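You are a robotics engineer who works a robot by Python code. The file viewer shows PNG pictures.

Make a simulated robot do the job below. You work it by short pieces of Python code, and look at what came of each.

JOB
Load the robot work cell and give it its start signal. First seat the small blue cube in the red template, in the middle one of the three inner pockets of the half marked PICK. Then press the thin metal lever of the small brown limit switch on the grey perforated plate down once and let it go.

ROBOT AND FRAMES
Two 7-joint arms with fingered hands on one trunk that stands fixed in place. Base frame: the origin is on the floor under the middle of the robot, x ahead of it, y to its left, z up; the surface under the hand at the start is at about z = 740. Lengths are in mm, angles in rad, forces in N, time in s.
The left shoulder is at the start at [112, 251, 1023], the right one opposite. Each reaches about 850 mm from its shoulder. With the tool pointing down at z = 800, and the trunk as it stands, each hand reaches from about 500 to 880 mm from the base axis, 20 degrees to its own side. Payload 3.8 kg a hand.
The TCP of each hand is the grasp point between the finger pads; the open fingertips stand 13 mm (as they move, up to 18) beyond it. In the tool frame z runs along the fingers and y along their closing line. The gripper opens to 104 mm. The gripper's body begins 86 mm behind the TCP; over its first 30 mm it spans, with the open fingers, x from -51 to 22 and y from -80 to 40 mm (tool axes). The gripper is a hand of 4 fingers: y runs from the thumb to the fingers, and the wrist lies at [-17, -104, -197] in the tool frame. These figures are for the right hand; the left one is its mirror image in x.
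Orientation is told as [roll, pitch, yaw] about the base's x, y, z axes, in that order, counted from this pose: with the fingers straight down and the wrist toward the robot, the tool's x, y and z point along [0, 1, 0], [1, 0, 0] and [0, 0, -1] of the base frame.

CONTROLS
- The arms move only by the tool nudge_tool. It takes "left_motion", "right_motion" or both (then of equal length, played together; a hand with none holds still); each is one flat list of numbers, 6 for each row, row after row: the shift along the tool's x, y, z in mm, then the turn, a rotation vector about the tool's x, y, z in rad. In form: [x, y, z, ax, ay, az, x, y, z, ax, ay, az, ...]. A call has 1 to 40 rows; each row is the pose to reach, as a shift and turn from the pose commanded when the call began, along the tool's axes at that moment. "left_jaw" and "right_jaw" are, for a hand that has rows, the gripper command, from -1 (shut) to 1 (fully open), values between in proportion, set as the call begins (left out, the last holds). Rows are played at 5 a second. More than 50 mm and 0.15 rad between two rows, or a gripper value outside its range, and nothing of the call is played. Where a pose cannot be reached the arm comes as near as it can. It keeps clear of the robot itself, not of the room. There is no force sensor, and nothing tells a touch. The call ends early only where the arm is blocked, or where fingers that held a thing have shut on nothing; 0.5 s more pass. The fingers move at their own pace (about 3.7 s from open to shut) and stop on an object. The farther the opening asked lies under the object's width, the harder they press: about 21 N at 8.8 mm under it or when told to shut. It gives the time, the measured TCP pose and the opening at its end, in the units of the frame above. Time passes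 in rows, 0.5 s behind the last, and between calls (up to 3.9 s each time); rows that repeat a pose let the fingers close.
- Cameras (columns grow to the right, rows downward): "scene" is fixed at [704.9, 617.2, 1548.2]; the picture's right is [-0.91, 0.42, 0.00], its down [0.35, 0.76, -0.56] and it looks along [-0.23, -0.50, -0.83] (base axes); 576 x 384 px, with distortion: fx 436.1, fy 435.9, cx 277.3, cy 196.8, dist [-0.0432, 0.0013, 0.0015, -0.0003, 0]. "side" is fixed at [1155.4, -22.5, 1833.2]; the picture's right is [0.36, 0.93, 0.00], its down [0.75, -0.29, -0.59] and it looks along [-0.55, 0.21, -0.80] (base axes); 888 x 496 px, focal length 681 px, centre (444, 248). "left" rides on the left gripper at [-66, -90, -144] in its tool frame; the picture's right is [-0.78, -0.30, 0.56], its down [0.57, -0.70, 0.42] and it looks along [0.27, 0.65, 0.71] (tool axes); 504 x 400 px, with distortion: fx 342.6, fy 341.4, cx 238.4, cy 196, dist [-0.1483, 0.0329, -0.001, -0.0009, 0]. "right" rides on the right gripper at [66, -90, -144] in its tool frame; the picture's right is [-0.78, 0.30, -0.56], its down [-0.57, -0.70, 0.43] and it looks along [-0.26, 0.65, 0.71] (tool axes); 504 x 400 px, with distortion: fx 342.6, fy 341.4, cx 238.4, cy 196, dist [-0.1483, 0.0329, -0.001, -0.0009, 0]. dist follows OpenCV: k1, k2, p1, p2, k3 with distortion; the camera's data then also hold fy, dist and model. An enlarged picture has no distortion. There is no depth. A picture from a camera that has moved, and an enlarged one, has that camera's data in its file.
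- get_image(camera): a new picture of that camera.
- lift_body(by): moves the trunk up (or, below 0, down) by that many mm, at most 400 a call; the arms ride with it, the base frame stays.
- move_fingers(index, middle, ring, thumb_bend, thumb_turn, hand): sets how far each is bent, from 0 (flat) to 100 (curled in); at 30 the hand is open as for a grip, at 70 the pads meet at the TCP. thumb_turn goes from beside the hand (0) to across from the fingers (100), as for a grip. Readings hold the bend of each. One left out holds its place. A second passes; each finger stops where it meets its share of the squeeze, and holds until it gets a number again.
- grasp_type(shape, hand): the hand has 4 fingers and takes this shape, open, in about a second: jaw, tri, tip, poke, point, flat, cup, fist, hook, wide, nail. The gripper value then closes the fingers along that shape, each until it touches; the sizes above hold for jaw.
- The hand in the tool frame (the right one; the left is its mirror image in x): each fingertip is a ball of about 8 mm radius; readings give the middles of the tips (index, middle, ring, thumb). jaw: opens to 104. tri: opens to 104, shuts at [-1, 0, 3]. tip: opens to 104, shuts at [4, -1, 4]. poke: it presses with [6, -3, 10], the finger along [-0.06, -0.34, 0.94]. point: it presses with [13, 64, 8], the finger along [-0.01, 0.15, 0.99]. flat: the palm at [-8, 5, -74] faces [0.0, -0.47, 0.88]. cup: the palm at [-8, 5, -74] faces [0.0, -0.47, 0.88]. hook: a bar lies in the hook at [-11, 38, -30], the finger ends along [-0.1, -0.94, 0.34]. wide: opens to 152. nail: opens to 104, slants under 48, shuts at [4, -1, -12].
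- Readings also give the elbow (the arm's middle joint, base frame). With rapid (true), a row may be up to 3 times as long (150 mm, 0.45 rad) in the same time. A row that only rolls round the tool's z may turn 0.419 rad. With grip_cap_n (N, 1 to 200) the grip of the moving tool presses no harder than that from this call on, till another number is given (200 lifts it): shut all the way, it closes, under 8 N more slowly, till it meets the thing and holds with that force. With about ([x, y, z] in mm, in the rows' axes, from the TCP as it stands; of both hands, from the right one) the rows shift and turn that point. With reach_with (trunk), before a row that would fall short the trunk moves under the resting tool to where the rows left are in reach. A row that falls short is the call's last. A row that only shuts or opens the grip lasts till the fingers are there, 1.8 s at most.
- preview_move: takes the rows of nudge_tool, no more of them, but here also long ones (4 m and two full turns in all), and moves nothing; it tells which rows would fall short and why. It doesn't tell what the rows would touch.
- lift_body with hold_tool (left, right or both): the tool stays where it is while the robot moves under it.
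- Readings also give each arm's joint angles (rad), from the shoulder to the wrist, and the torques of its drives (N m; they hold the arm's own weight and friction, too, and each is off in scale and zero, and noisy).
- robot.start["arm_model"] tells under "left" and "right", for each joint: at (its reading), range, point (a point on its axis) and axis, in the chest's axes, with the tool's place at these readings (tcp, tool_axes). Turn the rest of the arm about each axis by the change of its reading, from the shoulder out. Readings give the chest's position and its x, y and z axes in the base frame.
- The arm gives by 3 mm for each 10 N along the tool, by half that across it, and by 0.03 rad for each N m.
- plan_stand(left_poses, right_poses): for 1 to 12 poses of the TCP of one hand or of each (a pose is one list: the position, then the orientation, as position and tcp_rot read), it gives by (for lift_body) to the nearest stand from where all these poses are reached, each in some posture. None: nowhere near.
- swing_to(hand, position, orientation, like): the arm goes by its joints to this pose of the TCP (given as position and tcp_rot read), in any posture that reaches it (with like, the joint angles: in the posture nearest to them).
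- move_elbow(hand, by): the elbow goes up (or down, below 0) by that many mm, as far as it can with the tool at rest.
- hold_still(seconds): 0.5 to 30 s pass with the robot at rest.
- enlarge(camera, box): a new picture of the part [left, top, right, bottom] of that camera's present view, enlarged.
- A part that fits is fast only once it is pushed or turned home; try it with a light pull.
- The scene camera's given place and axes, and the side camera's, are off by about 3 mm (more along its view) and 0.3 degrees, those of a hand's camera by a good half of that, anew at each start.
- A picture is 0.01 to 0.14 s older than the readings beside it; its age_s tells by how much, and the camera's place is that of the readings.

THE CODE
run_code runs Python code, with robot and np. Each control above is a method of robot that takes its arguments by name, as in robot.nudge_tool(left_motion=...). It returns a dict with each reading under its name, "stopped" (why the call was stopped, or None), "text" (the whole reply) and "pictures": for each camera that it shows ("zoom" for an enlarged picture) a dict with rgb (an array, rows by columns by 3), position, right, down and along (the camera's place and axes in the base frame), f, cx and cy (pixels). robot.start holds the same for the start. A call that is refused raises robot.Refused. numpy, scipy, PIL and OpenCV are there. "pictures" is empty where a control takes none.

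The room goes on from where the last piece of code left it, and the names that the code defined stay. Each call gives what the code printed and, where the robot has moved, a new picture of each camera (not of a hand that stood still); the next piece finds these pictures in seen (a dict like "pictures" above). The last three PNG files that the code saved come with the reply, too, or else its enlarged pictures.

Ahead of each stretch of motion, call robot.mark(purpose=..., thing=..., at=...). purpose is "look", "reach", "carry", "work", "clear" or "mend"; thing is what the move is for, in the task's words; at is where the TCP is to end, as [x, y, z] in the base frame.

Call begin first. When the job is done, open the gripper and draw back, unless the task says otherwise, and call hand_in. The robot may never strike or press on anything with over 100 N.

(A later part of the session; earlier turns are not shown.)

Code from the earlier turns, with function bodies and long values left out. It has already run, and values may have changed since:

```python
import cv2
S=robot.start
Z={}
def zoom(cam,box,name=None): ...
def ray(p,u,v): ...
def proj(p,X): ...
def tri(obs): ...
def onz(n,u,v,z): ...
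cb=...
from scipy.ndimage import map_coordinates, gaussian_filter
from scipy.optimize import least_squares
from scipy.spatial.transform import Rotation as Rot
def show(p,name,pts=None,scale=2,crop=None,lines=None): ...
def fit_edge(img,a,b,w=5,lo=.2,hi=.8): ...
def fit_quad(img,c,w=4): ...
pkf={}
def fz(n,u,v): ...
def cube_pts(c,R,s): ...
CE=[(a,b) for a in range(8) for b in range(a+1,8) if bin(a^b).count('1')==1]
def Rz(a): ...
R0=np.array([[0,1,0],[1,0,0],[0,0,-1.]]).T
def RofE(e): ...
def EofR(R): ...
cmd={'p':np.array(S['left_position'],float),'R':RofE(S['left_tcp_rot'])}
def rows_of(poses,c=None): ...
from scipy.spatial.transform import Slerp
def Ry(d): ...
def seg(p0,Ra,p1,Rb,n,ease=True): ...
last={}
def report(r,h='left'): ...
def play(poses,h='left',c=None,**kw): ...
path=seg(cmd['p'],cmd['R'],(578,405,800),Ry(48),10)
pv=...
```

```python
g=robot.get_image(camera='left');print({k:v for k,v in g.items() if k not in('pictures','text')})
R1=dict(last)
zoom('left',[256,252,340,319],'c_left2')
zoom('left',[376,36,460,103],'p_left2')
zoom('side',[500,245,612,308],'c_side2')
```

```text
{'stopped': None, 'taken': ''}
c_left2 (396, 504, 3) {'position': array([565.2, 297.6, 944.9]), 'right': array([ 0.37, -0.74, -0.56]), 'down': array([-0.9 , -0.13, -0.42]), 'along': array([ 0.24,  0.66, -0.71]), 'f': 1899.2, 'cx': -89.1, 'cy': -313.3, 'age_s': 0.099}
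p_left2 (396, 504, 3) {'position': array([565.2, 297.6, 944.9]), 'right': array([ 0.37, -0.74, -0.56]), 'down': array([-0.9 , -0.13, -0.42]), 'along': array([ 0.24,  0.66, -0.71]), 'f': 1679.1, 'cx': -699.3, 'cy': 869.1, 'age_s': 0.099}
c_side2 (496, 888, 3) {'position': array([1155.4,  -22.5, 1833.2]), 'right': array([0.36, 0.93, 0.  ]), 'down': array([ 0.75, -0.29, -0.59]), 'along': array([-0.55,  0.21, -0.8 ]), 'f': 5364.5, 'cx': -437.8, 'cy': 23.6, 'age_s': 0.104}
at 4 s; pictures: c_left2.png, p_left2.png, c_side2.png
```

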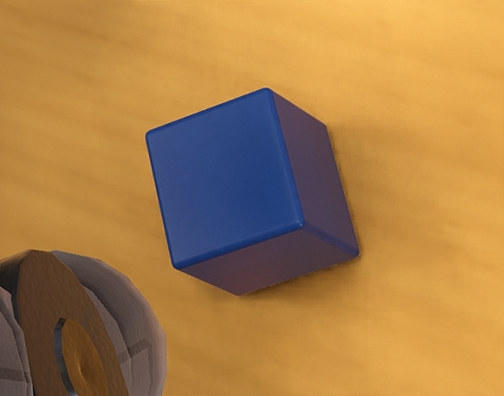

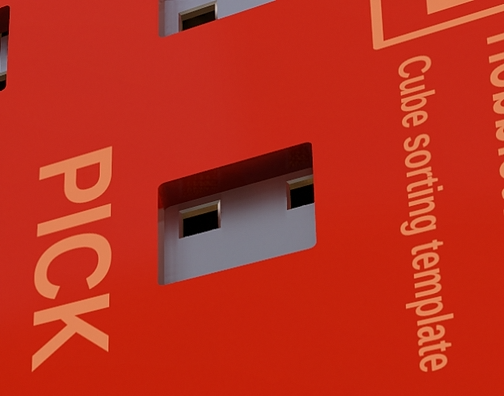

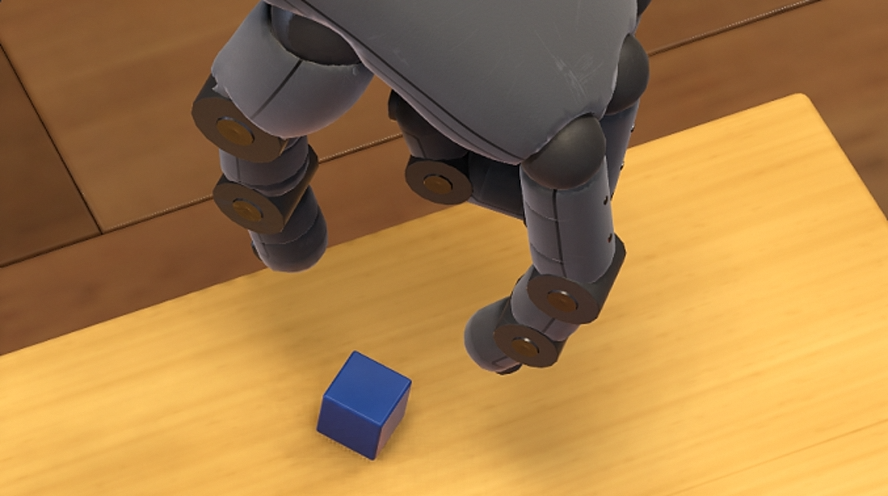

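```python
from scipy.spatial import ConvexHull
def hull_dist(P,Q):
    H=P[ConvexHull(P).vertices];A=H;B=np.roll(H,-1,0);E=B-A
    d=Q[:,None]-A[None];t=np.clip((d*E).sum(-1)/(E*E).sum(-1),0,1)
    D=np.linalg.norm(d-t[...,None]*E,axis=-1).min(1)
    cr=E[None,:,0]*d[...,1]-E[None,:,1]*d[...,0]
    return np.where((cr>0).all(1),-D,D)
def sil_res(p,Q,c,R,s=16,r=0.8):
    P=proj(p,cube_pts(c,R,s-2*r));dep=(c-p['position'])@p['along'];k=p['f']/dep
    return hull_dist(P,Q)/k-r
def blue_outline(p,thr=None):
    im=gaussian_filter(p['rgb'].astype(float),(.7,.7,0))
    q=im[...,2]/(im[...,1]+1)
    m=(q>(thr or 0.72)).astype(np.uint8)
    n,lab=cv2.connectedComponents(m)
    sc=im[...,2]-im[...,0];y,x=np.unravel_index(np.argmax(gaussian_filter(sc,5)),sc.shape)
    m=(lab==lab[y,x]).astype(np.uint8)
    c=max(cv2.findContours(m,cv2.RETR_EXTERNAL,cv2.CHAIN_APPROX_NONE)[0],key=len)[:,0].astype(float)+.5
    ce=c.mean(0);c+=0.5*(c-ce)/np.linalg.norm(c-ce,axis=1)[:,None]
    return c
OUT={}
for n in ['c_scene','c_side','c_left','c_left2']:
    Q=blue_outline(Z[n]);OUT[n]=Q
    f=lambda x:sil_res(Z[n],Q,np.array([x[0],x[1],745.6]),Rz(x[2]),x[3],x[4])
    o=least_squares(f,[580,402,.62,16,.8],loss='soft_l1',f_scale=.1)
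    print(n,o.x,np.degrees(o.x[2]),np.std(o.fun))
q=fit_quad(Z['p_left2']['rgb'],[(317,245),(312,140),(158,183),(159,287)],3);pkf['p_left2']=q
for z in (754,755,756):
    W=np.array([onz('p_left2',*x,z) for x in q]);E=np.roll(W,-1,0)-W
    print(W.mean(0),np.linalg.norm(E,axis=1),np.degrees(np.arctan2(E[:,1],E[:,0]))%90)
def tipsW(r,h='left'): return np.array(r[h+'_position'])+np.array(r[h+'_fingertips'])@RofE(r[h+'_tcp_rot']).T
def ball(p,X,rad=8):
    d=X-p['position'];d/=np.linalg.norm(d);a=np.cross(d,[0,0,1]);a/=np.linalg.norm(a);b=np.cross(d,a)
    t=np.linspace(0,2*np.pi,41);P=proj(p,X+rad*(np.cos(t)[:,None]*a+np.sin(t)[:,None]*b))
    return [(P[i],P[i+1]) for i in range(40)]
zoom('left',[170,190,360,340],'t_left2')
T=tipsW(R1);print(T)
for n in ['t_left2','c_side2']:
    show(Z[n],'f_'+n,scale=2 if 'left' in n else 1.5,lines=ball(Z[n],T[0])+ball(Z[n],T[3]))
show(Z['c_left2'],'f_c2',pts=OUT['c_left2'][::8])
```

```text
c_scene [580.62 399.11   0.63  15.96   0.56] 36.27282980435079 0.1875642106241978
c_side [581.88 404.97   0.62  15.96   0.55] 35.685722861155604 0.05400846445607625
c_left [578.63 401.91   0.62  15.76   0.06] 35.48795950499509 0.07869940138699102
c_left2 [579.38 403.27   0.62  16.4    0.99] 35.4932555930411 0.054222973124342044
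[741.67 363.88 754.  ] [18.25 18.21 18.24 18.24] [13.12 13.13 13.03 13.1 ]
[740.75 363.53 755.  ] [18.15 18.11 18.14 18.14] [13.12 13.13 13.03 13.1 ]
[739.82 363.19 756.  ] [18.06 18.01 18.05 18.04] [13.12 13.13 13.03 13.1 ]
t_left2 (396, 504, 3) {'position': array([565.2, 297.6, 944.9]), 'right': array([ 0.37, -0.74, -0.56]), 'down': array([-0.9 , -0.13, -0.42]), 'along': array([ 0.24,  0.66, -0.71]), 'f': 857.9, 'cx': 180.4, 'cy': 15.2, 'age_s': 0.099}
[[599.42 420.06 797.31]
 [565.27 412.41 847.32]
 [549.14 422.76 854.95]
 [557.95 387.89 798.27]]
at 4 s; pictures: f_t_left2.png, f_c_side2.png, f_c2.png
```

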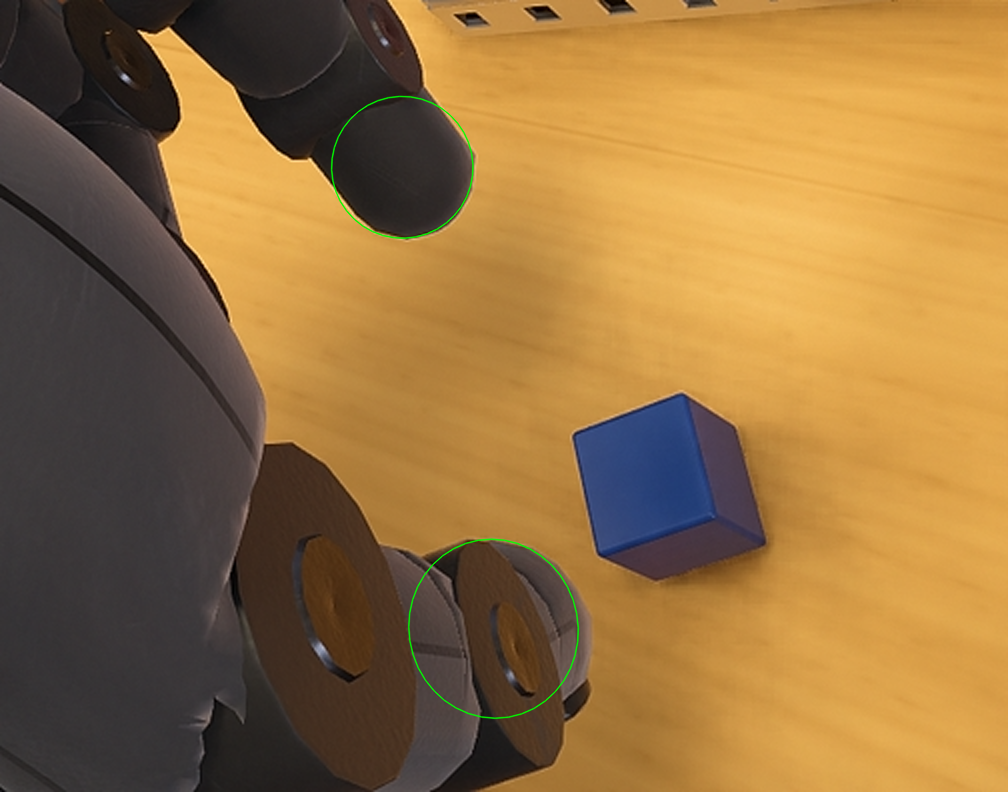

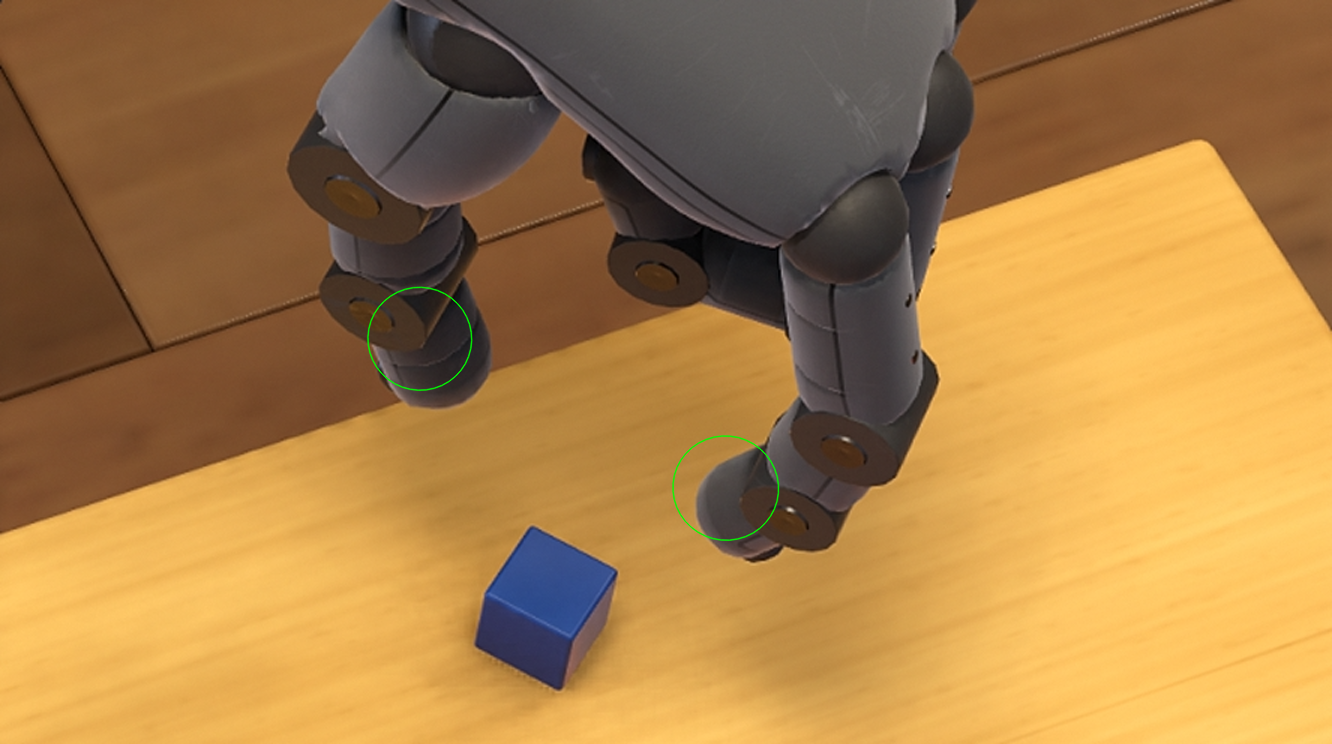

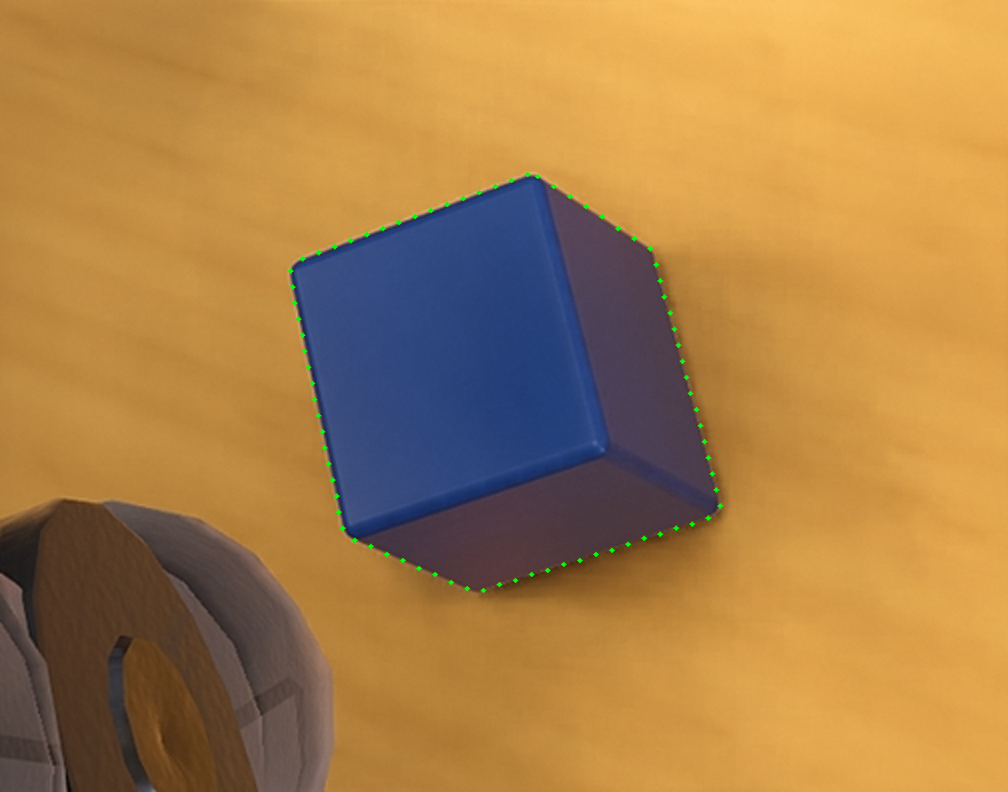

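```python
cmd={'p':np.array(R1['left_position'],float),'R':RofE(R1['left_tcp_rot'])}
Rg=Ry(50);mid=np.array([-4.1,-0.7,3.5])
pg=np.array([579.1,402.2,751.2])-Rg@mid;print(pg)
robot.mark(purpose='reach',thing='small blue cube',at=pg.round(1).tolist())
r=play(seg(cmd['p'],cmd['R'],pg,Rg,5))
R2=dict(last);T=tipsW(R2);print(T[0],T[3],(T[0]+T[3])/2)
p=zoom('left',[190,205,316,305],'c_left3')
p2=zoom('side',[500,262,600,318],'c_side3')
P=proj(p,cube_pts(np.array([579.1,402.2,747.7]),Rz(np.radians(35.5)),16))
show(p,'f1',lines=ball(p,T[0])+ball(p,T[3])+[(P[a],P[b]) for a,b in CE])
```

```text
[576.41 405.37 754.7 ]
stopped None t 5.4
position [575.5, 403.3, 753.8]
tcp_rot [0.002, -0.002, 0.88]
grip_width 37.0
bend [56.0, 93.0, 95.0, 56.0, 100.0]
fingertips [[-9.0, 24.9, 3.8], [11.2, -3.7, -46.2], [30.1, -6.9, -53.8], [0.0, -26.8, 2.8]]
joint angles [-0.677, 2.304, 0.463, 1.96, 1.056, -1.103, 2.1]
joint torques [13.31, 4.89, 4.69, -2.44, -0.68, -0.24, 0.05]
cmd [576.41 405.37 754.7 ] [0.0, 0.0, 0.8727]
[598.3  416.77 750.03] [558.42 382.65 750.95] [578.36 399.71 750.49]
c_left3 (396, 504, 3) {'position': array([570.3, 292.4, 899.3]), 'right': array([ 0.41, -0.72, -0.56]), 'down': array([-0.89, -0.17, -0.43]), 'along': array([ 0.21,  0.67, -0.71]), 'f': 1315.1, 'cx': 193.9, 'cy': -34.9, 'age_s': 0.119}
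c_side3 (496, 888, 3) {'position': array([1155.4,  -22.5, 1833.2]), 'right': array([0.36, 0.93, 0.  ]), 'down': array([ 0.75, -0.29, -0.59]), 'along': array([-0.55,  0.21, -0.8 ]), 'f': 6035.0, 'cx': -494.9, 'cy': -124.0, 'age_s': 0.09}
at 5 s; pictures: scene, left, side, c_left3.png, c_side3.png, f1.png
```

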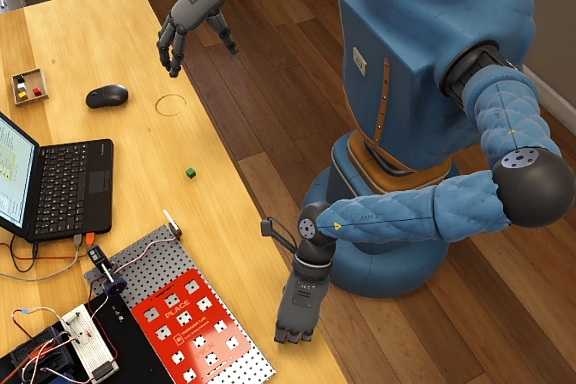

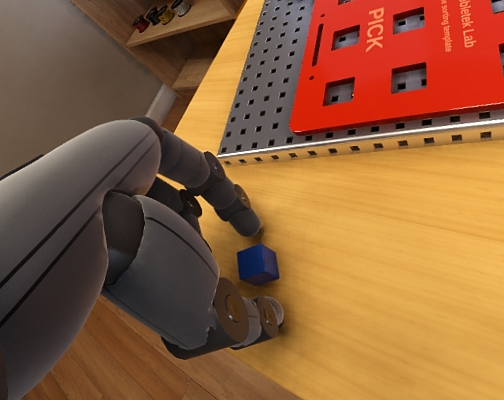

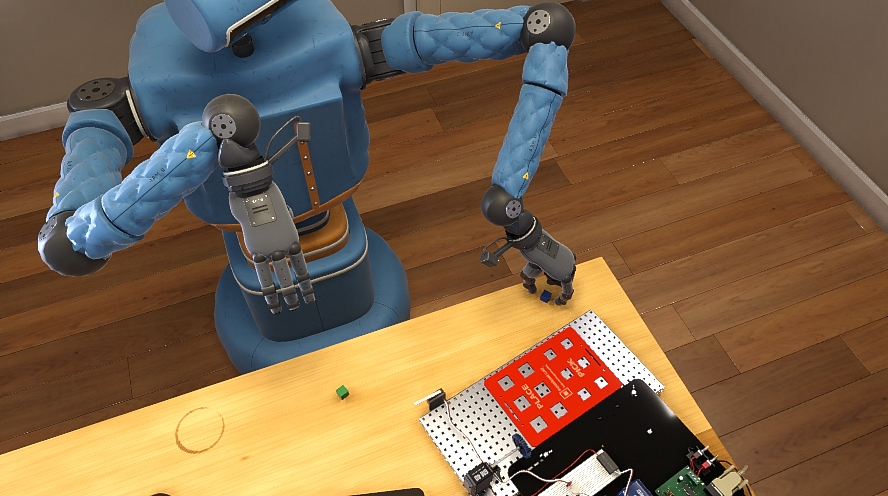

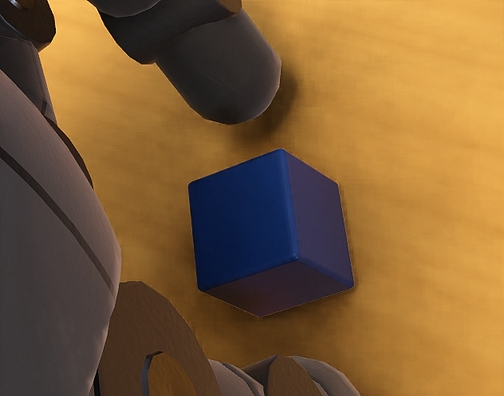

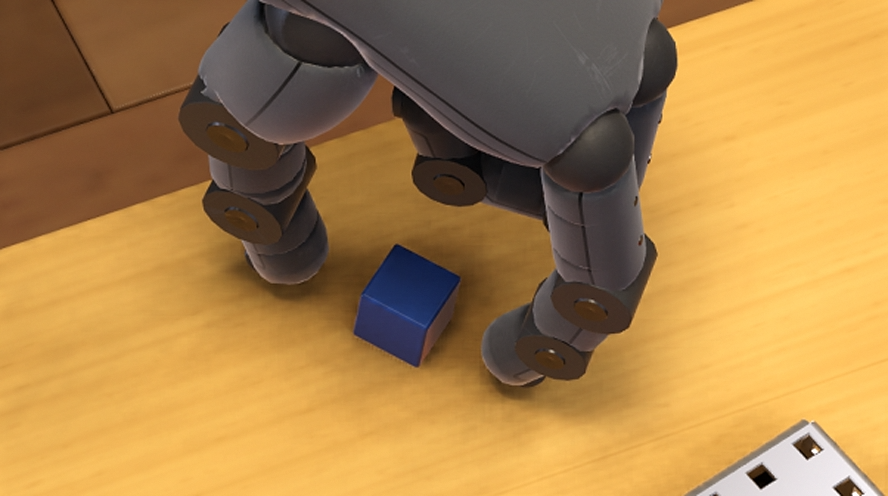

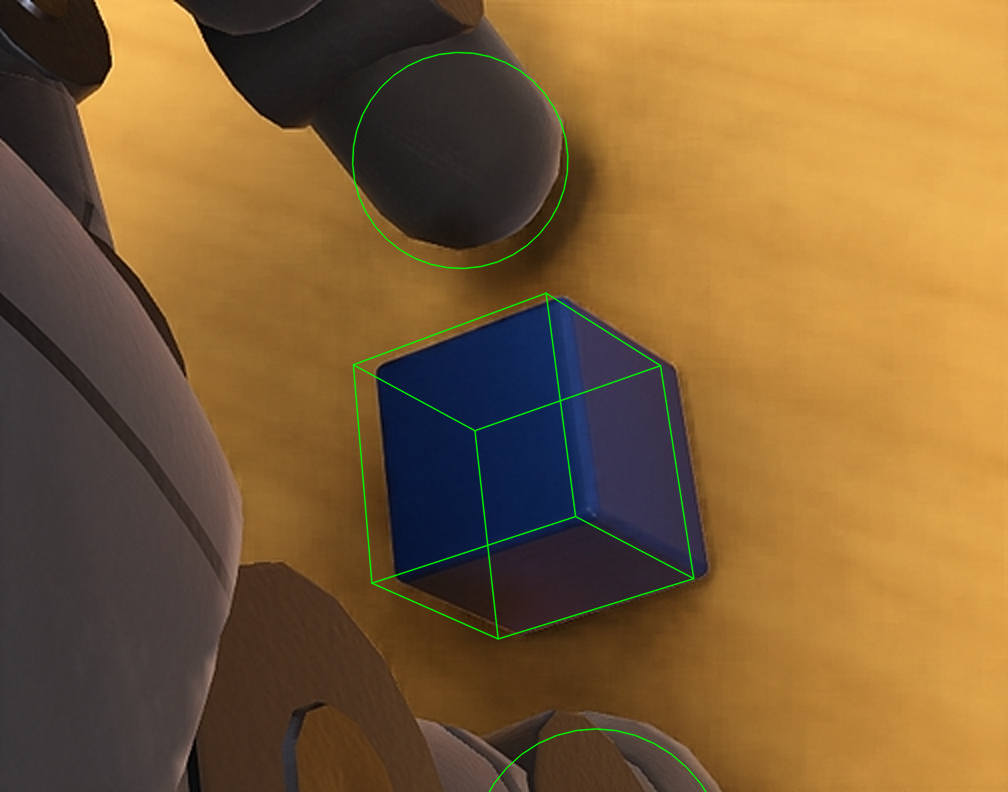

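```python
def camT(p,r,h='left'):
    R=RofE(r[h+'_tcp_rot']);return R.T@(p['position']-np.array(r[h+'_position'])),R.T@np.array([p['right'],p['down'],p['along']]).T
CT=[camT(S['pictures']['left'],S),camT(Z['c_left2'],R1),camT(Z['c_left3'],R2)]
for a,b in CT: print(a,np.round(b.T,4).tolist())
Q=blue_outline(Z['c_left3']);OUT['c_left3']=Q
o=least_squares(lambda x:sil_res(Z['c_left3'],Q,np.array([x[0],x[1],747.5]),Rz(x[2]),x[3],x[4]),[580,402,.62,16,.8],loss='soft_l1',f_scale=.1)
print(o.x,np.degrees(o.x[2]),np.std(o.fun))
uvL=proj(Z['c_left3'],[o.x[0],o.x[1],747.5])
uvS=proj(Z['c_side3'],[581.88,404.97,745.6]);print(uvL,uvS)
C,e=tri([('c_left3',*uvL),('c_side3',*uvS)]);print(C,e)
I,e=tri([('c_left3',227,70.5),('c_side3',519.5,348.5)]);print(I,e)
Th,e=tri([('c_left3',297,424),('c_side3',287.5,243)]);print(Th,e)
print('cube in tool, via index',Rg.T@(C-I)+[-9,24.9,3.8],'via thumb',Rg.T@(C-Th)+[0,-26.8,2.8])
```

```text
[ -64.63  -89.74 -143.92] [[-0.7739, -0.2974, 0.559], [0.5744, -0.7013, 0.4223], [0.2664, 0.6479, 0.7136]]
[ -65.87  -88.52 -144.02] [[-0.7748, -0.2976, 0.5578], [0.5735, -0.702, 0.4222], [0.2659, 0.6471, 0.7147]]
[ -66.36  -88.5  -145.81] [[-0.7757, -0.2959, 0.5574], [0.5728, -0.7006, 0.4253], [0.2648, 0.6492, 0.713]]
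[579.69 400.88   0.62  16.31   1.15] 35.76637725783366 0.11726050594007416
[270.16 234.37] [406.86 305.43]
[579.86 406.24 740.91] [0.57 0.57]
[600.32 422.26 745.36] [0.27 0.27]
[558.34 387.88 744.61] [0.6 0.6]
cube in tool, via index [-3.63 -0.52  8.25] via thumb [-4.69  1.1   6.51]
at 5 s; pictures: none, as the robot has not moved
```

```python
r=play([(cmd['p'],cmd['R'])],left_jaw=-1,grip_cap_n=8)
print(r['text'])
R3=dict(last)
p=zoom('left',[190,205,316,305],'c_left4')
p2=zoom('side',[500,262,600,318],'c_side4')
```

```text
stopped None t 7.3
position [575.3, 403.4, 753.8]
tcp_rot [0.002, -0.002, 0.88]
grip_width 12.8
bend [69.0, 97.0, 99.0, 64.0, 100.0]
fingertips [[-8.0, 8.8, 3.8], [10.9, -2.7, -50.1], [30.4, -7.8, -60.0], [1.0, -15.9, 2.1]]
joint angles [-0.677, 2.302, 0.461, 1.962, 1.056, -1.103, 2.1]
joint torques [13.28, 5.36, 4.65, -2.01, -0.54, -0.35, 0.05]
cmd [576.41 405.37 754.7 ] [0.0, 0.0, 0.8727]
time_s: 7.3
left_position: [575.3, 403.4, 753.8]
left_tcp_rot: [0.002, -0.002, 0.88]
left_grip_width: 12.8
left_shape: tip
left_bend: [69.0, 97.0, 99.0, 64.0, 100.0]
left_fingertips: [[-8.0, 8.8, 3.8], [10.9, -2.7, -50.1], [30.4, -7.8, -60.0], [1.0, -15.9, 2.1]]
left_joint angles: [-0.677, 2.302, 0.461, 1.962, 1.056, -1.103, 2.1]
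left_joint torques: [13.28, 5.36, 4.65, -2.01, -0.54, -0.35, 0.05]
left_elbow: [308.6, 482.1, 1138.3]
right_position: [552.4, -29.8, 1028.2]
right_tcp_rot: [-0.003, 0.001, -0.001]
right_grip_width: 103.9
right_shape: jaw
right_bend: [30.0, 30.0, 30.0, 30.0, 98.0]
right_fingertips: [[11.3, 59.2, 2.4], [-10.7, 59.8, 4.1], [-34.8, 59.4, -0.1], [0.1, -59.5, 1.7]]
right_joint angles: [1.923, 0.239, -1.025, 1.775, 1.079, -2.021, 1.271]
right_joint torques: [19.39, -0.25, 8.19, -0.79, -1.0, 0.33, -0.01]
right_elbow: [428.4, -302.1, 1071.8]
left joints allow a turn about the tool's z of: [1.047, -1.745]
trunk travel left (down, up): [-178.0, 578.0]
chest position: [97.8, 1.9, 1028.1]
chest axes: [[0.9678, -0.0002, -0.2519], [0.0, 1.0, -0.001], [0.2519, 0.001, 0.9678]]
c_left4 (396, 504, 3) {'position': array([570.1, 292.6, 899.4]), 'right': array([ 0.41, -0.72, -0.56]), 'down': array([-0.89, -0.17, -0.43]), 'along': array([ 0.21,  0.67, -0.71]), 'f': 1315.1, 'cx': 193.9, 'cy': -34.9, 'age_s': 0.113}
c_side4 (496, 888, 3) {'position': array([1155.4,  -22.5, 1833.2]), 'right': array([0.36, 0.93, 0.  ]), 'down': array([ 0.75, -0.29, -0.59]), 'along': array([-0.55,  0.21, -0.8 ]), 'f': 6035.0, 'cx': -494.9, 'cy': -124.0, 'age_s': 0.117}
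at 7 s; pictures: scene, left, side, c_left4.png, c_side4.png
```

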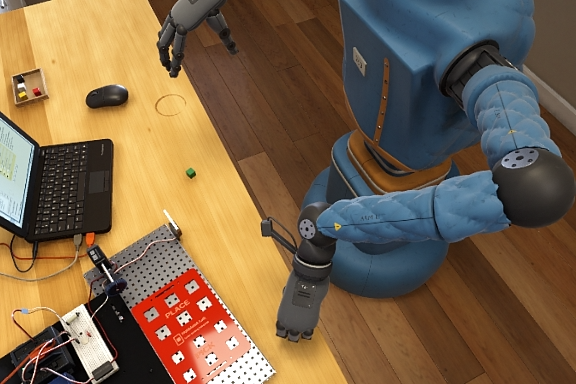

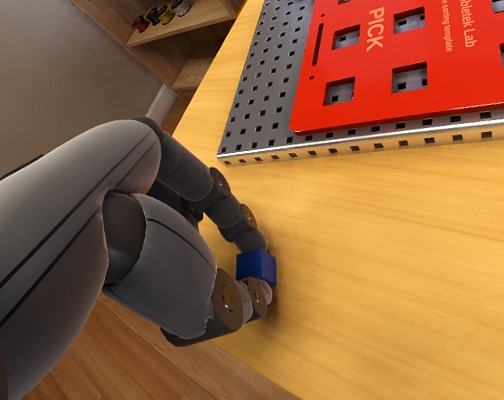

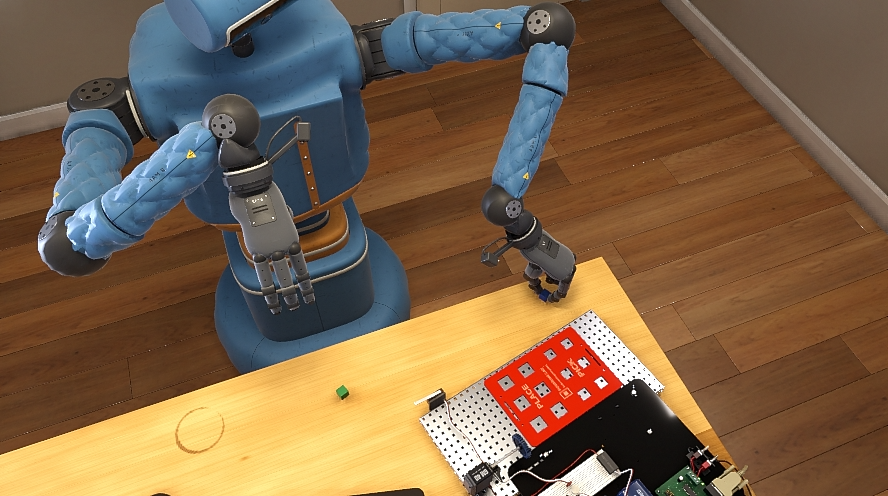

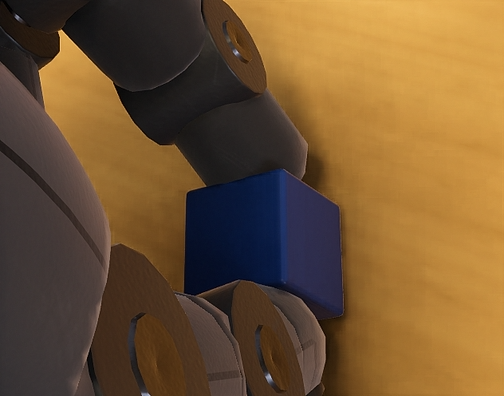

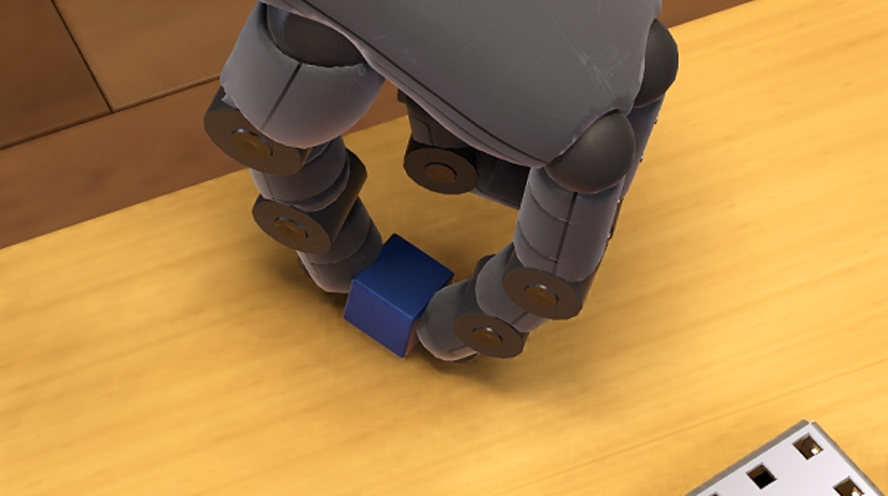

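```python
def shifted(p,uv,X):
    o,d=ray(p,*uv);v=np.array(X)-o;s=v-d*(v@d);return s
def sh(p,s):
    q=dict(p);q['position']=p['position']+s;return q
C0=np.array([579.1,402.2,747.7])
sL=shifted(Z['c_left4'],uvL,C0);sS=shifted(Z['c_side4'],uvS,C0);print(sL,sS)
def edge_pts(img,a,b,w=4,lo=.1,hi=.9,N=15,mode='blue'):
    a=np.array(a,float);b=np.array(b,float);t=(b-a)/np.linalg.norm(b-a);n=np.array([-t[1],t[0]])
    im=gaussian_filter(img.astype(float),(0.8,0.8,0));s=np.arange(-w,w+.01,.2);P=[]
    for f in np.linspace(lo,hi,N):
        c=a+(b-a)*f;q=c[None]+s[:,None]*n
        pr=sum(np.stack([map_coordinates(im[...,k],[q[:,1]-.5+t[1]*j,q[:,0]-.5+t[0]*j],order=3) for k in range(3)],-1) for j in(-1,0,1))
        g=np.linalg.norm(np.gradient(pr,axis=0),axis=1);P.append(q[np.argmax(g)])
    return np.array(P)
def fit_cube(views,c0,Rc0,s=16.05,r=0.8):
    def f(x):
        R=Rot.from_rotvec(x[3:]).as_matrix()@Rc0
        return np.concatenate([sil_res(p,Q,x[:3],R,s,r) for p,Q in views])
    o=least_squares(f,list(c0)+[0,0,0],loss='soft_l1',f_scale=.1,x_scale=[1,1,1,.1,.1,.1])
    R=Rot.from_rotvec(o.x[3:]).as_matrix()@Rc0
    print('cube',o.x[:3],np.degrees(Rot.from_matrix(R).as_euler('xyz')),'rms',np.std(o.fun))
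    return o.x[:3],R
pL=sh(Z['c_left4'],sL);pS=sh(Z['c_side4'],sS)
QL=np.vstack([edge_pts(pL['rgb'],a,b) for a,b in [((186,191),(283,167)),((186,191),(183,290)),((283,167),(341,206)),((341,206),(344,318)),((342,318),(324,321))]])
QS=np.vstack([edge_pts(pS['rgb'],a,b,3) for a,b in [((396,234),(454,275)),((396,234),(353,279)),((353,279),(343,318)),((343,318),(404,358)),((405,357),(418,343))]])
Cg,Rcg=fit_cube([(pL,QL),(pS,QS)],C0,Rz(.55))
for i,(p,Q) in enumerate([(pL,QL),(pS,QS)]):
    P=proj(p,cube_pts(Cg,Rcg,16));m=P.mean(0).astype(int)
    show(p,'f%d'%i,scale=4,crop=(m[0]-110,m[1]-110,m[0]+110,m[1]+110),pts=Q,lines=[(P[a],P[b]) for a,b in CE])
```

```text
[-0.43  0.85  0.58] [-3.46 -2.28  0.93]
cube [576.47 401.48 748.27] [ 0.79  3.34 29.7 ] rms 0.18594827577471296
at 7 s; pictures: f0.png, f1.png
```

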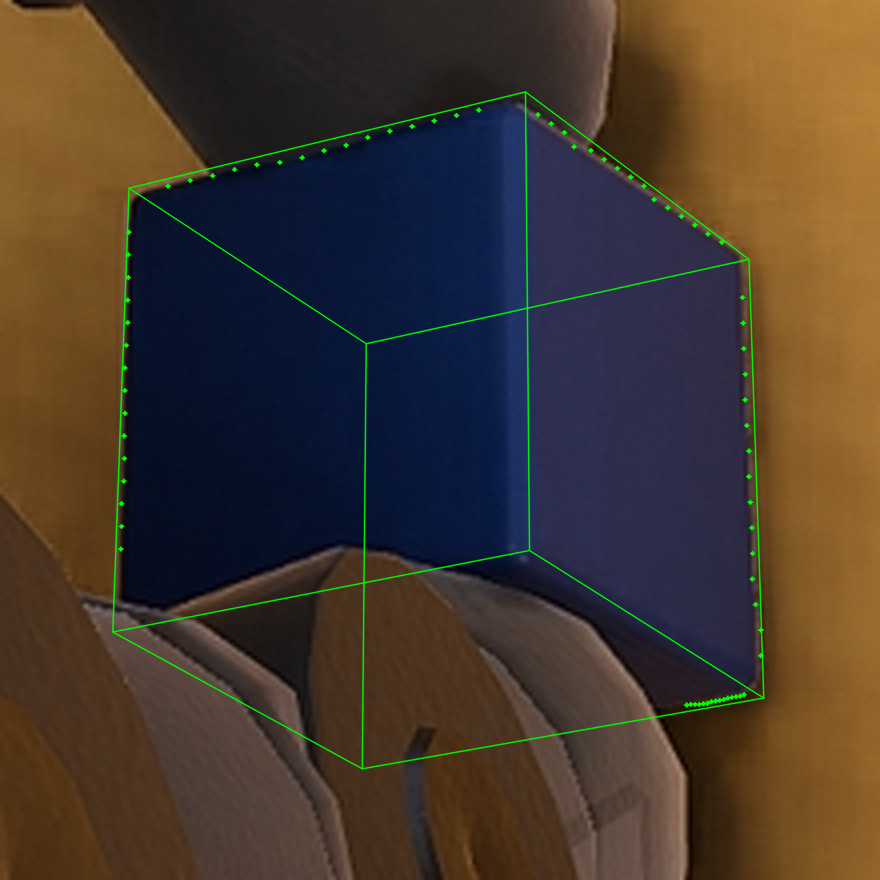

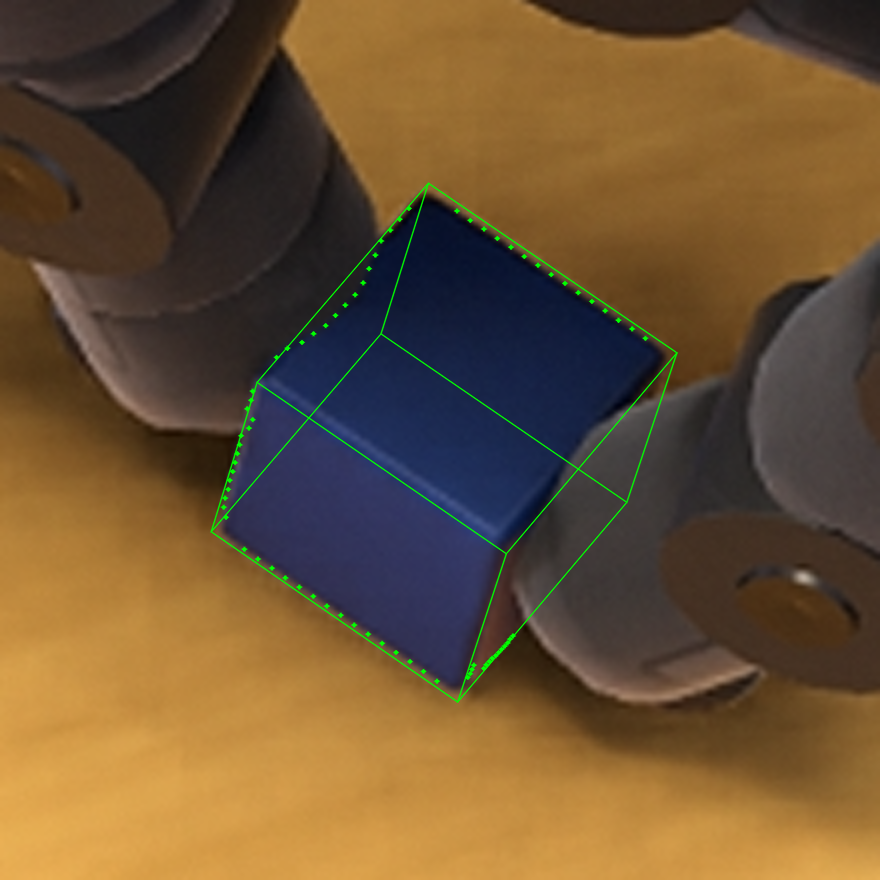

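```python
PK=np.array([739.3,363.2,756.7]);Rpk=Rz(np.radians(13.1))
# cube in the tool frame (taking the commanded pose as the hand's pose)
ct=cmd['R'].T@(Cg-cmd['p']);Rct=cmd['R'].T@Rcg;print(ct)
Rt=Rpk@Rct.T
ph=PK+[0,0,8+8]-Rt@ct;print(ph,np.degrees(EofR(Rt)))
def bez(P,Ra,Rb,n,t0=0.1,t1=0.85):
    P=np.array(P,float);sl=Slerp([0,1],Rot.from_matrix([Ra,Rb]));out=[]
    for i in range(1,n+1):
        t=i/n;t=0.35*t+0.65*(3*t*t-2*t**3)
        p=(1-t)**3*P[0]+3*t*(1-t)**2*P[1]+3*t*t*(1-t)*P[2]+t**3*P[3]
        u=np.clip((t-t0)/(t1-t0),0,1)
        out.append((p,sl(u).as_matrix()))
    return out
path=bez([cmd['p'],cmd['p']+[0,0,80],ph+[0,0,55],ph],cmd['R'],Rt,14)
print(np.array([q[0] for q in path]))
pv=robot.preview_move(left_motion=rows_of(path));print(pv['text'])
if pv['text'].startswith('every row'):
    robot.mark(purpose='carry',thing='small blue cube',at=(ph-[0,0,11]).round(1).tolist())
    r=play(path);R4=dict(last)
    p=zoom('left',[200,205,326,305],'c_left5')
    p2=zoom('side',[530,346,612,392],'c_side5')
    p3=zoom('scene',[162,318,234,366],'c_scene5')
```

```text
[-2.55 -2.95  6.43]
[739.97 366.95 779.18] [-1.9  -2.86 33.47]
[[576.98 405.24 762.69]
 [579.83 404.57 773.57]
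 [586.57 402.99 785.65]
 [598.19 400.26 797.29]
 [614.77 396.36 807.1 ]
 [635.36 391.52 814.06]
 [658.19 386.16 817.56]
 [681.02 380.8  817.48]
 [701.61 375.96 814.1 ]
 [718.19 372.07 808.07]
 [729.81 369.34 800.36]
 [736.55 367.76 792.15]
 [739.4  367.09 784.67]
 [739.97 366.95 779.18]]
every row is in reach
left fingertips at the last pose, as now bent (base frame): [[754.0, 364.0, 776.0], [730.0, 373.0, 830.0], [715.0, 386.0, 838.0], [728.0, 357.0, 777.0]]
stopped None t 10.4
position [742.8, 365.9, 779.8]
tcp_rot [-0.032, -0.053, 0.587]
grip_width 12.8
bend [68.0, 100.0, 100.0, 64.0, 100.0]
fingertips [[-8.3, 10.8, 3.6], [10.9, -2.0, -57.1], [29.9, -3.6, -63.9], [-0.3, -16.0, 2.5]]
joint angles [-0.953, 2.517, 0.756, 1.347, 1.229, -0.866, 1.553]
joint torques [18.93, 2.1, 4.98, -3.13, -0.62, 0.13, 0.06]
cmd [739.97 366.95 779.18] [-0.0332, -0.0499, 0.5841]
c_left5 (396, 504, 3) {'position': array([695.7, 261.8, 921.2]), 'right': array([ 0.22, -0.81, -0.55]), 'down': array([-0.87,  0.09, -0.48]), 'along': array([ 0.44,  0.58, -0.69]), 'f': 1311.4, 'cx': 154.4, 'cy': -34.8, 'age_s': 0.119}
c_side5 (496, 888, 3) {'position': array([1155.4,  -22.5, 1833.2]), 'right': array([0.36, 0.93, 0.  ]), 'down': array([ 0.75, -0.29, -0.59]), 'along': array([-0.55,  0.21, -0.8 ]), 'f': 7347.0, 'cx': -925.4, 'cy': -1056.7, 'age_s': 0.09}
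c_scene5 (384, 576, 3) {'position': array([ 704.9,  617.2, 1548.2]), 'right': array([-0.91,  0.42,  0.  ]), 'down': array([ 0.35,  0.76, -0.56]), 'along': array([-0.23, -0.5 , -0.83]), 'f': 3420.5, 'cx': 913.7, 'cy': -953.4, 'age_s': 0.093}
at 10 s; pictures: scene, left, side, c_left5.png, c_side5.png, c_scene5.png
```

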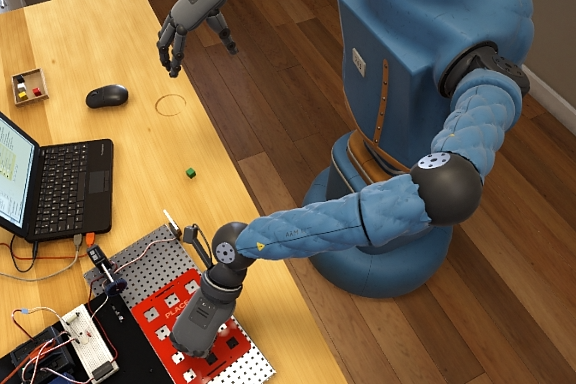

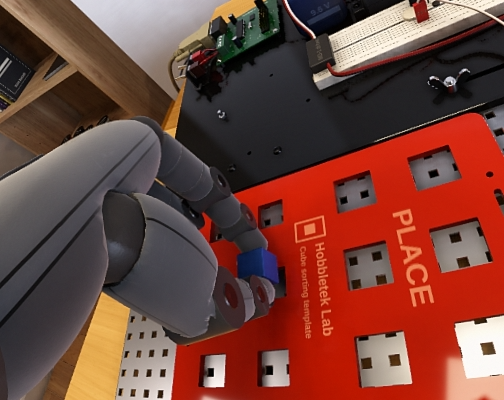

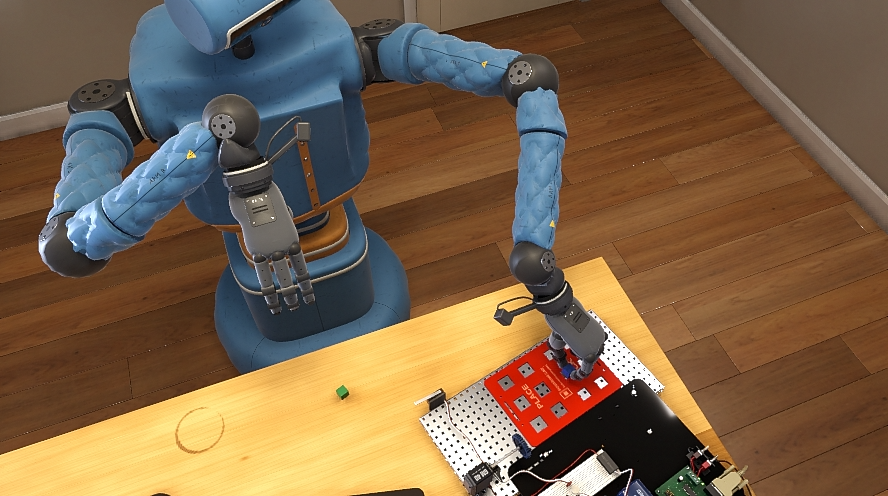

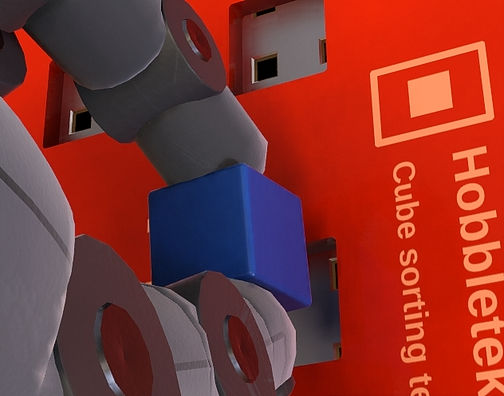

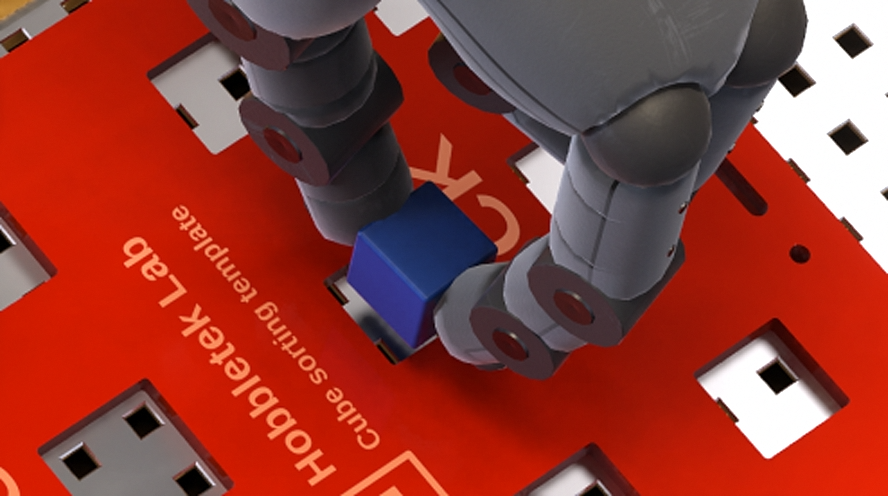

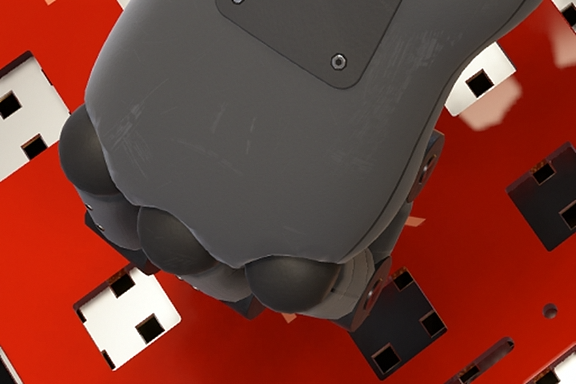

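```python
def quadc(q):
    h=np.cross(np.cross([*q[0],1],[*q[2],1]),np.cross([*q[1],1],[*q[3],1]));return h[:2]/h[2]
sS=shifted(Z['p_side'],quadc(pkf['p_side']),PK);sC=shifted(Z['p_scene'],quadc(pkf['p_scene']),PK);sL0=shifted(Z['p_left'],quadc(pkf['p_left']),PK)
print(sS,sC,sL0)
pb=sh(Z['b'],sS)
cent={'t':((466,226),18),'in_near':((412,162),18),'in_far':((524,293),18),'out_near':((467,126),18),'out_mid':((522,189),18),'out_far':((581,254),18),
 'Pi_near':((333,214),23),'Pi_mid':((385,279),23),'Pi_far':((441,347),23),'Po_near':((266,256),23),'Po_mid':((318,323),23),'Po_far':((373,394),23)}
def sq(c,s): return np.array([c+Rpk@np.array([i*s/2,j*s/2,0]) for i,j in[(-1,-1),(1,-1),(1,1),(-1,1)]])
for k,(uv,s) in cent.items():
    c=onz(pb,*uv,PK[2]);out=[]
    for p in (pb,sh(Z['a'],sC),sh(Z['c'],sL0)):
        q=fit_quad(p['rgb'],proj(p,sq(c,s)),2)
        W=np.array([onz(p,*x,PK[2]) for x in q]);E=np.roll(W,-1,0)-W
        out.append(np.r_[(Rpk.T@(W.mean(0)-PK))[:2],np.linalg.norm(E,axis=1).mean()])
    print(k,*out)
```

```text
[-2.88 -2.04  0.37] [-1.79  1.29 -0.5 ] [1.37 0.4  1.23]
t [ 0.11 -0.18 17.94] [-0.18  0.04 17.72] [-0.32  0.03 17.82]
in_near [-44.79   0.22  17.66] [-45.     0.44  17.12] [-45.31  -0.06  17.61]
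in_far [46.   -0.24 17.51] [45.07  0.22 17.72] [45.19 -0.03 17.81]
out_near [-44.67  38.68  17.64] [-45.09  38.8   17.18] [-45.25  38.72  17.71]
out_mid [ 0.37 38.28 17.73] [-0.3  38.45 17.9 ] [-0.21 38.63 17.76]
out_far [46.14 38.38 17.33] [44.91 38.67 17.42] [45.21 38.61 17.83]
Pi_near [-44.99 -54.04  22.48] [-44.88 -53.23  21.43] [-45.32 -54.06  22.43]
Pi_mid [ -0.52 -54.14  22.5 ] [ -0.48 -53.76  22.48] [ -0.85 -54.03  22.45]
Pi_far [ 44.09 -54.27  22.23] [ 43.81 -53.5   22.38] [ 43.52 -54.15  22.56]
Po_near [-45.14 -97.49  22.51] [-44.78 -97.35  22.27] [-45.41 -97.59  22.54]
Po_mid [ -0.61 -97.95  22.21] [ -0.29 -97.13  22.53] [ -0.89 -97.68  22.45]
Po_far [ 44.24 -98.4   21.33] [ 44.01 -97.12  22.61] [ 43.51 -97.7   22.45]
at 10 s; pictures: none, as the robot has not moved
```

```python
TM={'t':(0,0,18),'in_near':(-45.2,0,18),'in_far':(45.3,0,18),'out_near':(-45.2,38.6,18),'out_mid':(0,38.6,18),'out_far':(45.3,38.6,18),
'Pi_near':(-45,-54,22.6),'Pi_mid':(-.6,-54,22.6),'Pi_far':(43.8,-54,22.6),'Po_near':(-45,-97.6,22.6),'Po_mid':(-.6,-97.6,22.6),'Po_far':(43.8,-97.6,22.6)}
def tq(k): u,v,s=TM[k];return sq(PK+Rpk@[u,v,0],s)
def zq(cam,full,X,pad):
    P=proj(full,X);H,W=full['rgb'].shape[:2]
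    b=[max(0,P[:,0].min()-pad),max(0,P[:,1].min()-pad),min(W,P[:,0].max()+pad),min(H,P[:,1].max()+pad)]
    return robot.enlarge(camera=cam,box=[int(x) for x in b])['pictures']['zoom']
def redimg(im):
    im=im.astype(float);return np.repeat((im[...,0]-im[...,1])[...,None],3,-1)
fs=robot.get_image(camera='side')['pictures']['side']
for k in ['in_far','out_far','Pi_near','Pi_mid','Pi_far','Po_near','Po_mid','Po_far']:
    p=sh(zq('side',sh(fs,sS),tq(k),14),sS)
    q=fit_quad(redimg(p['rgb']),proj(p,tq(k)),7)
    W=np.array([onz(p,*x,PK[2]) for x in q]);E=np.roll(W,-1,0)-W
    print(k,(Rpk.T@(W.mean(0)-PK))[:2],np.linalg.norm(E,axis=1))
fl=robot.get_image(camera='left')['pictures']['left']
L=[]
for k in TM:
    P=proj(fl,tq(k));L+=[(P[i],P[(i+1)%4]) for i in range(4)]
show(fl,'f0',lines=L,scale=2.5)
```

```text
in_far [45.49 -0.2 ] [17.92 17.96 17.97 17.91]
out_far [45.65 38.31] [17.97 18.   17.95 17.94]
Pi_near [-45.08 -53.87] [22.47 22.52 22.53 22.52]
Pi_mid [ -0.64 -54.01] [22.48 22.58 22.55 22.48]
Pi_far [ 43.81 -54.15] [22.53 22.5  22.53 22.58]
Po_near [-45.2  -97.32] [22.51 22.58 22.52 22.49]
Po_mid [ -0.77 -97.44] [22.53 22.57 22.54 22.5 ]
Po_far [ 43.65 -97.64] [22.52 22.56 22.52 22.49]
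at 10 s; pictures: f0.png
```

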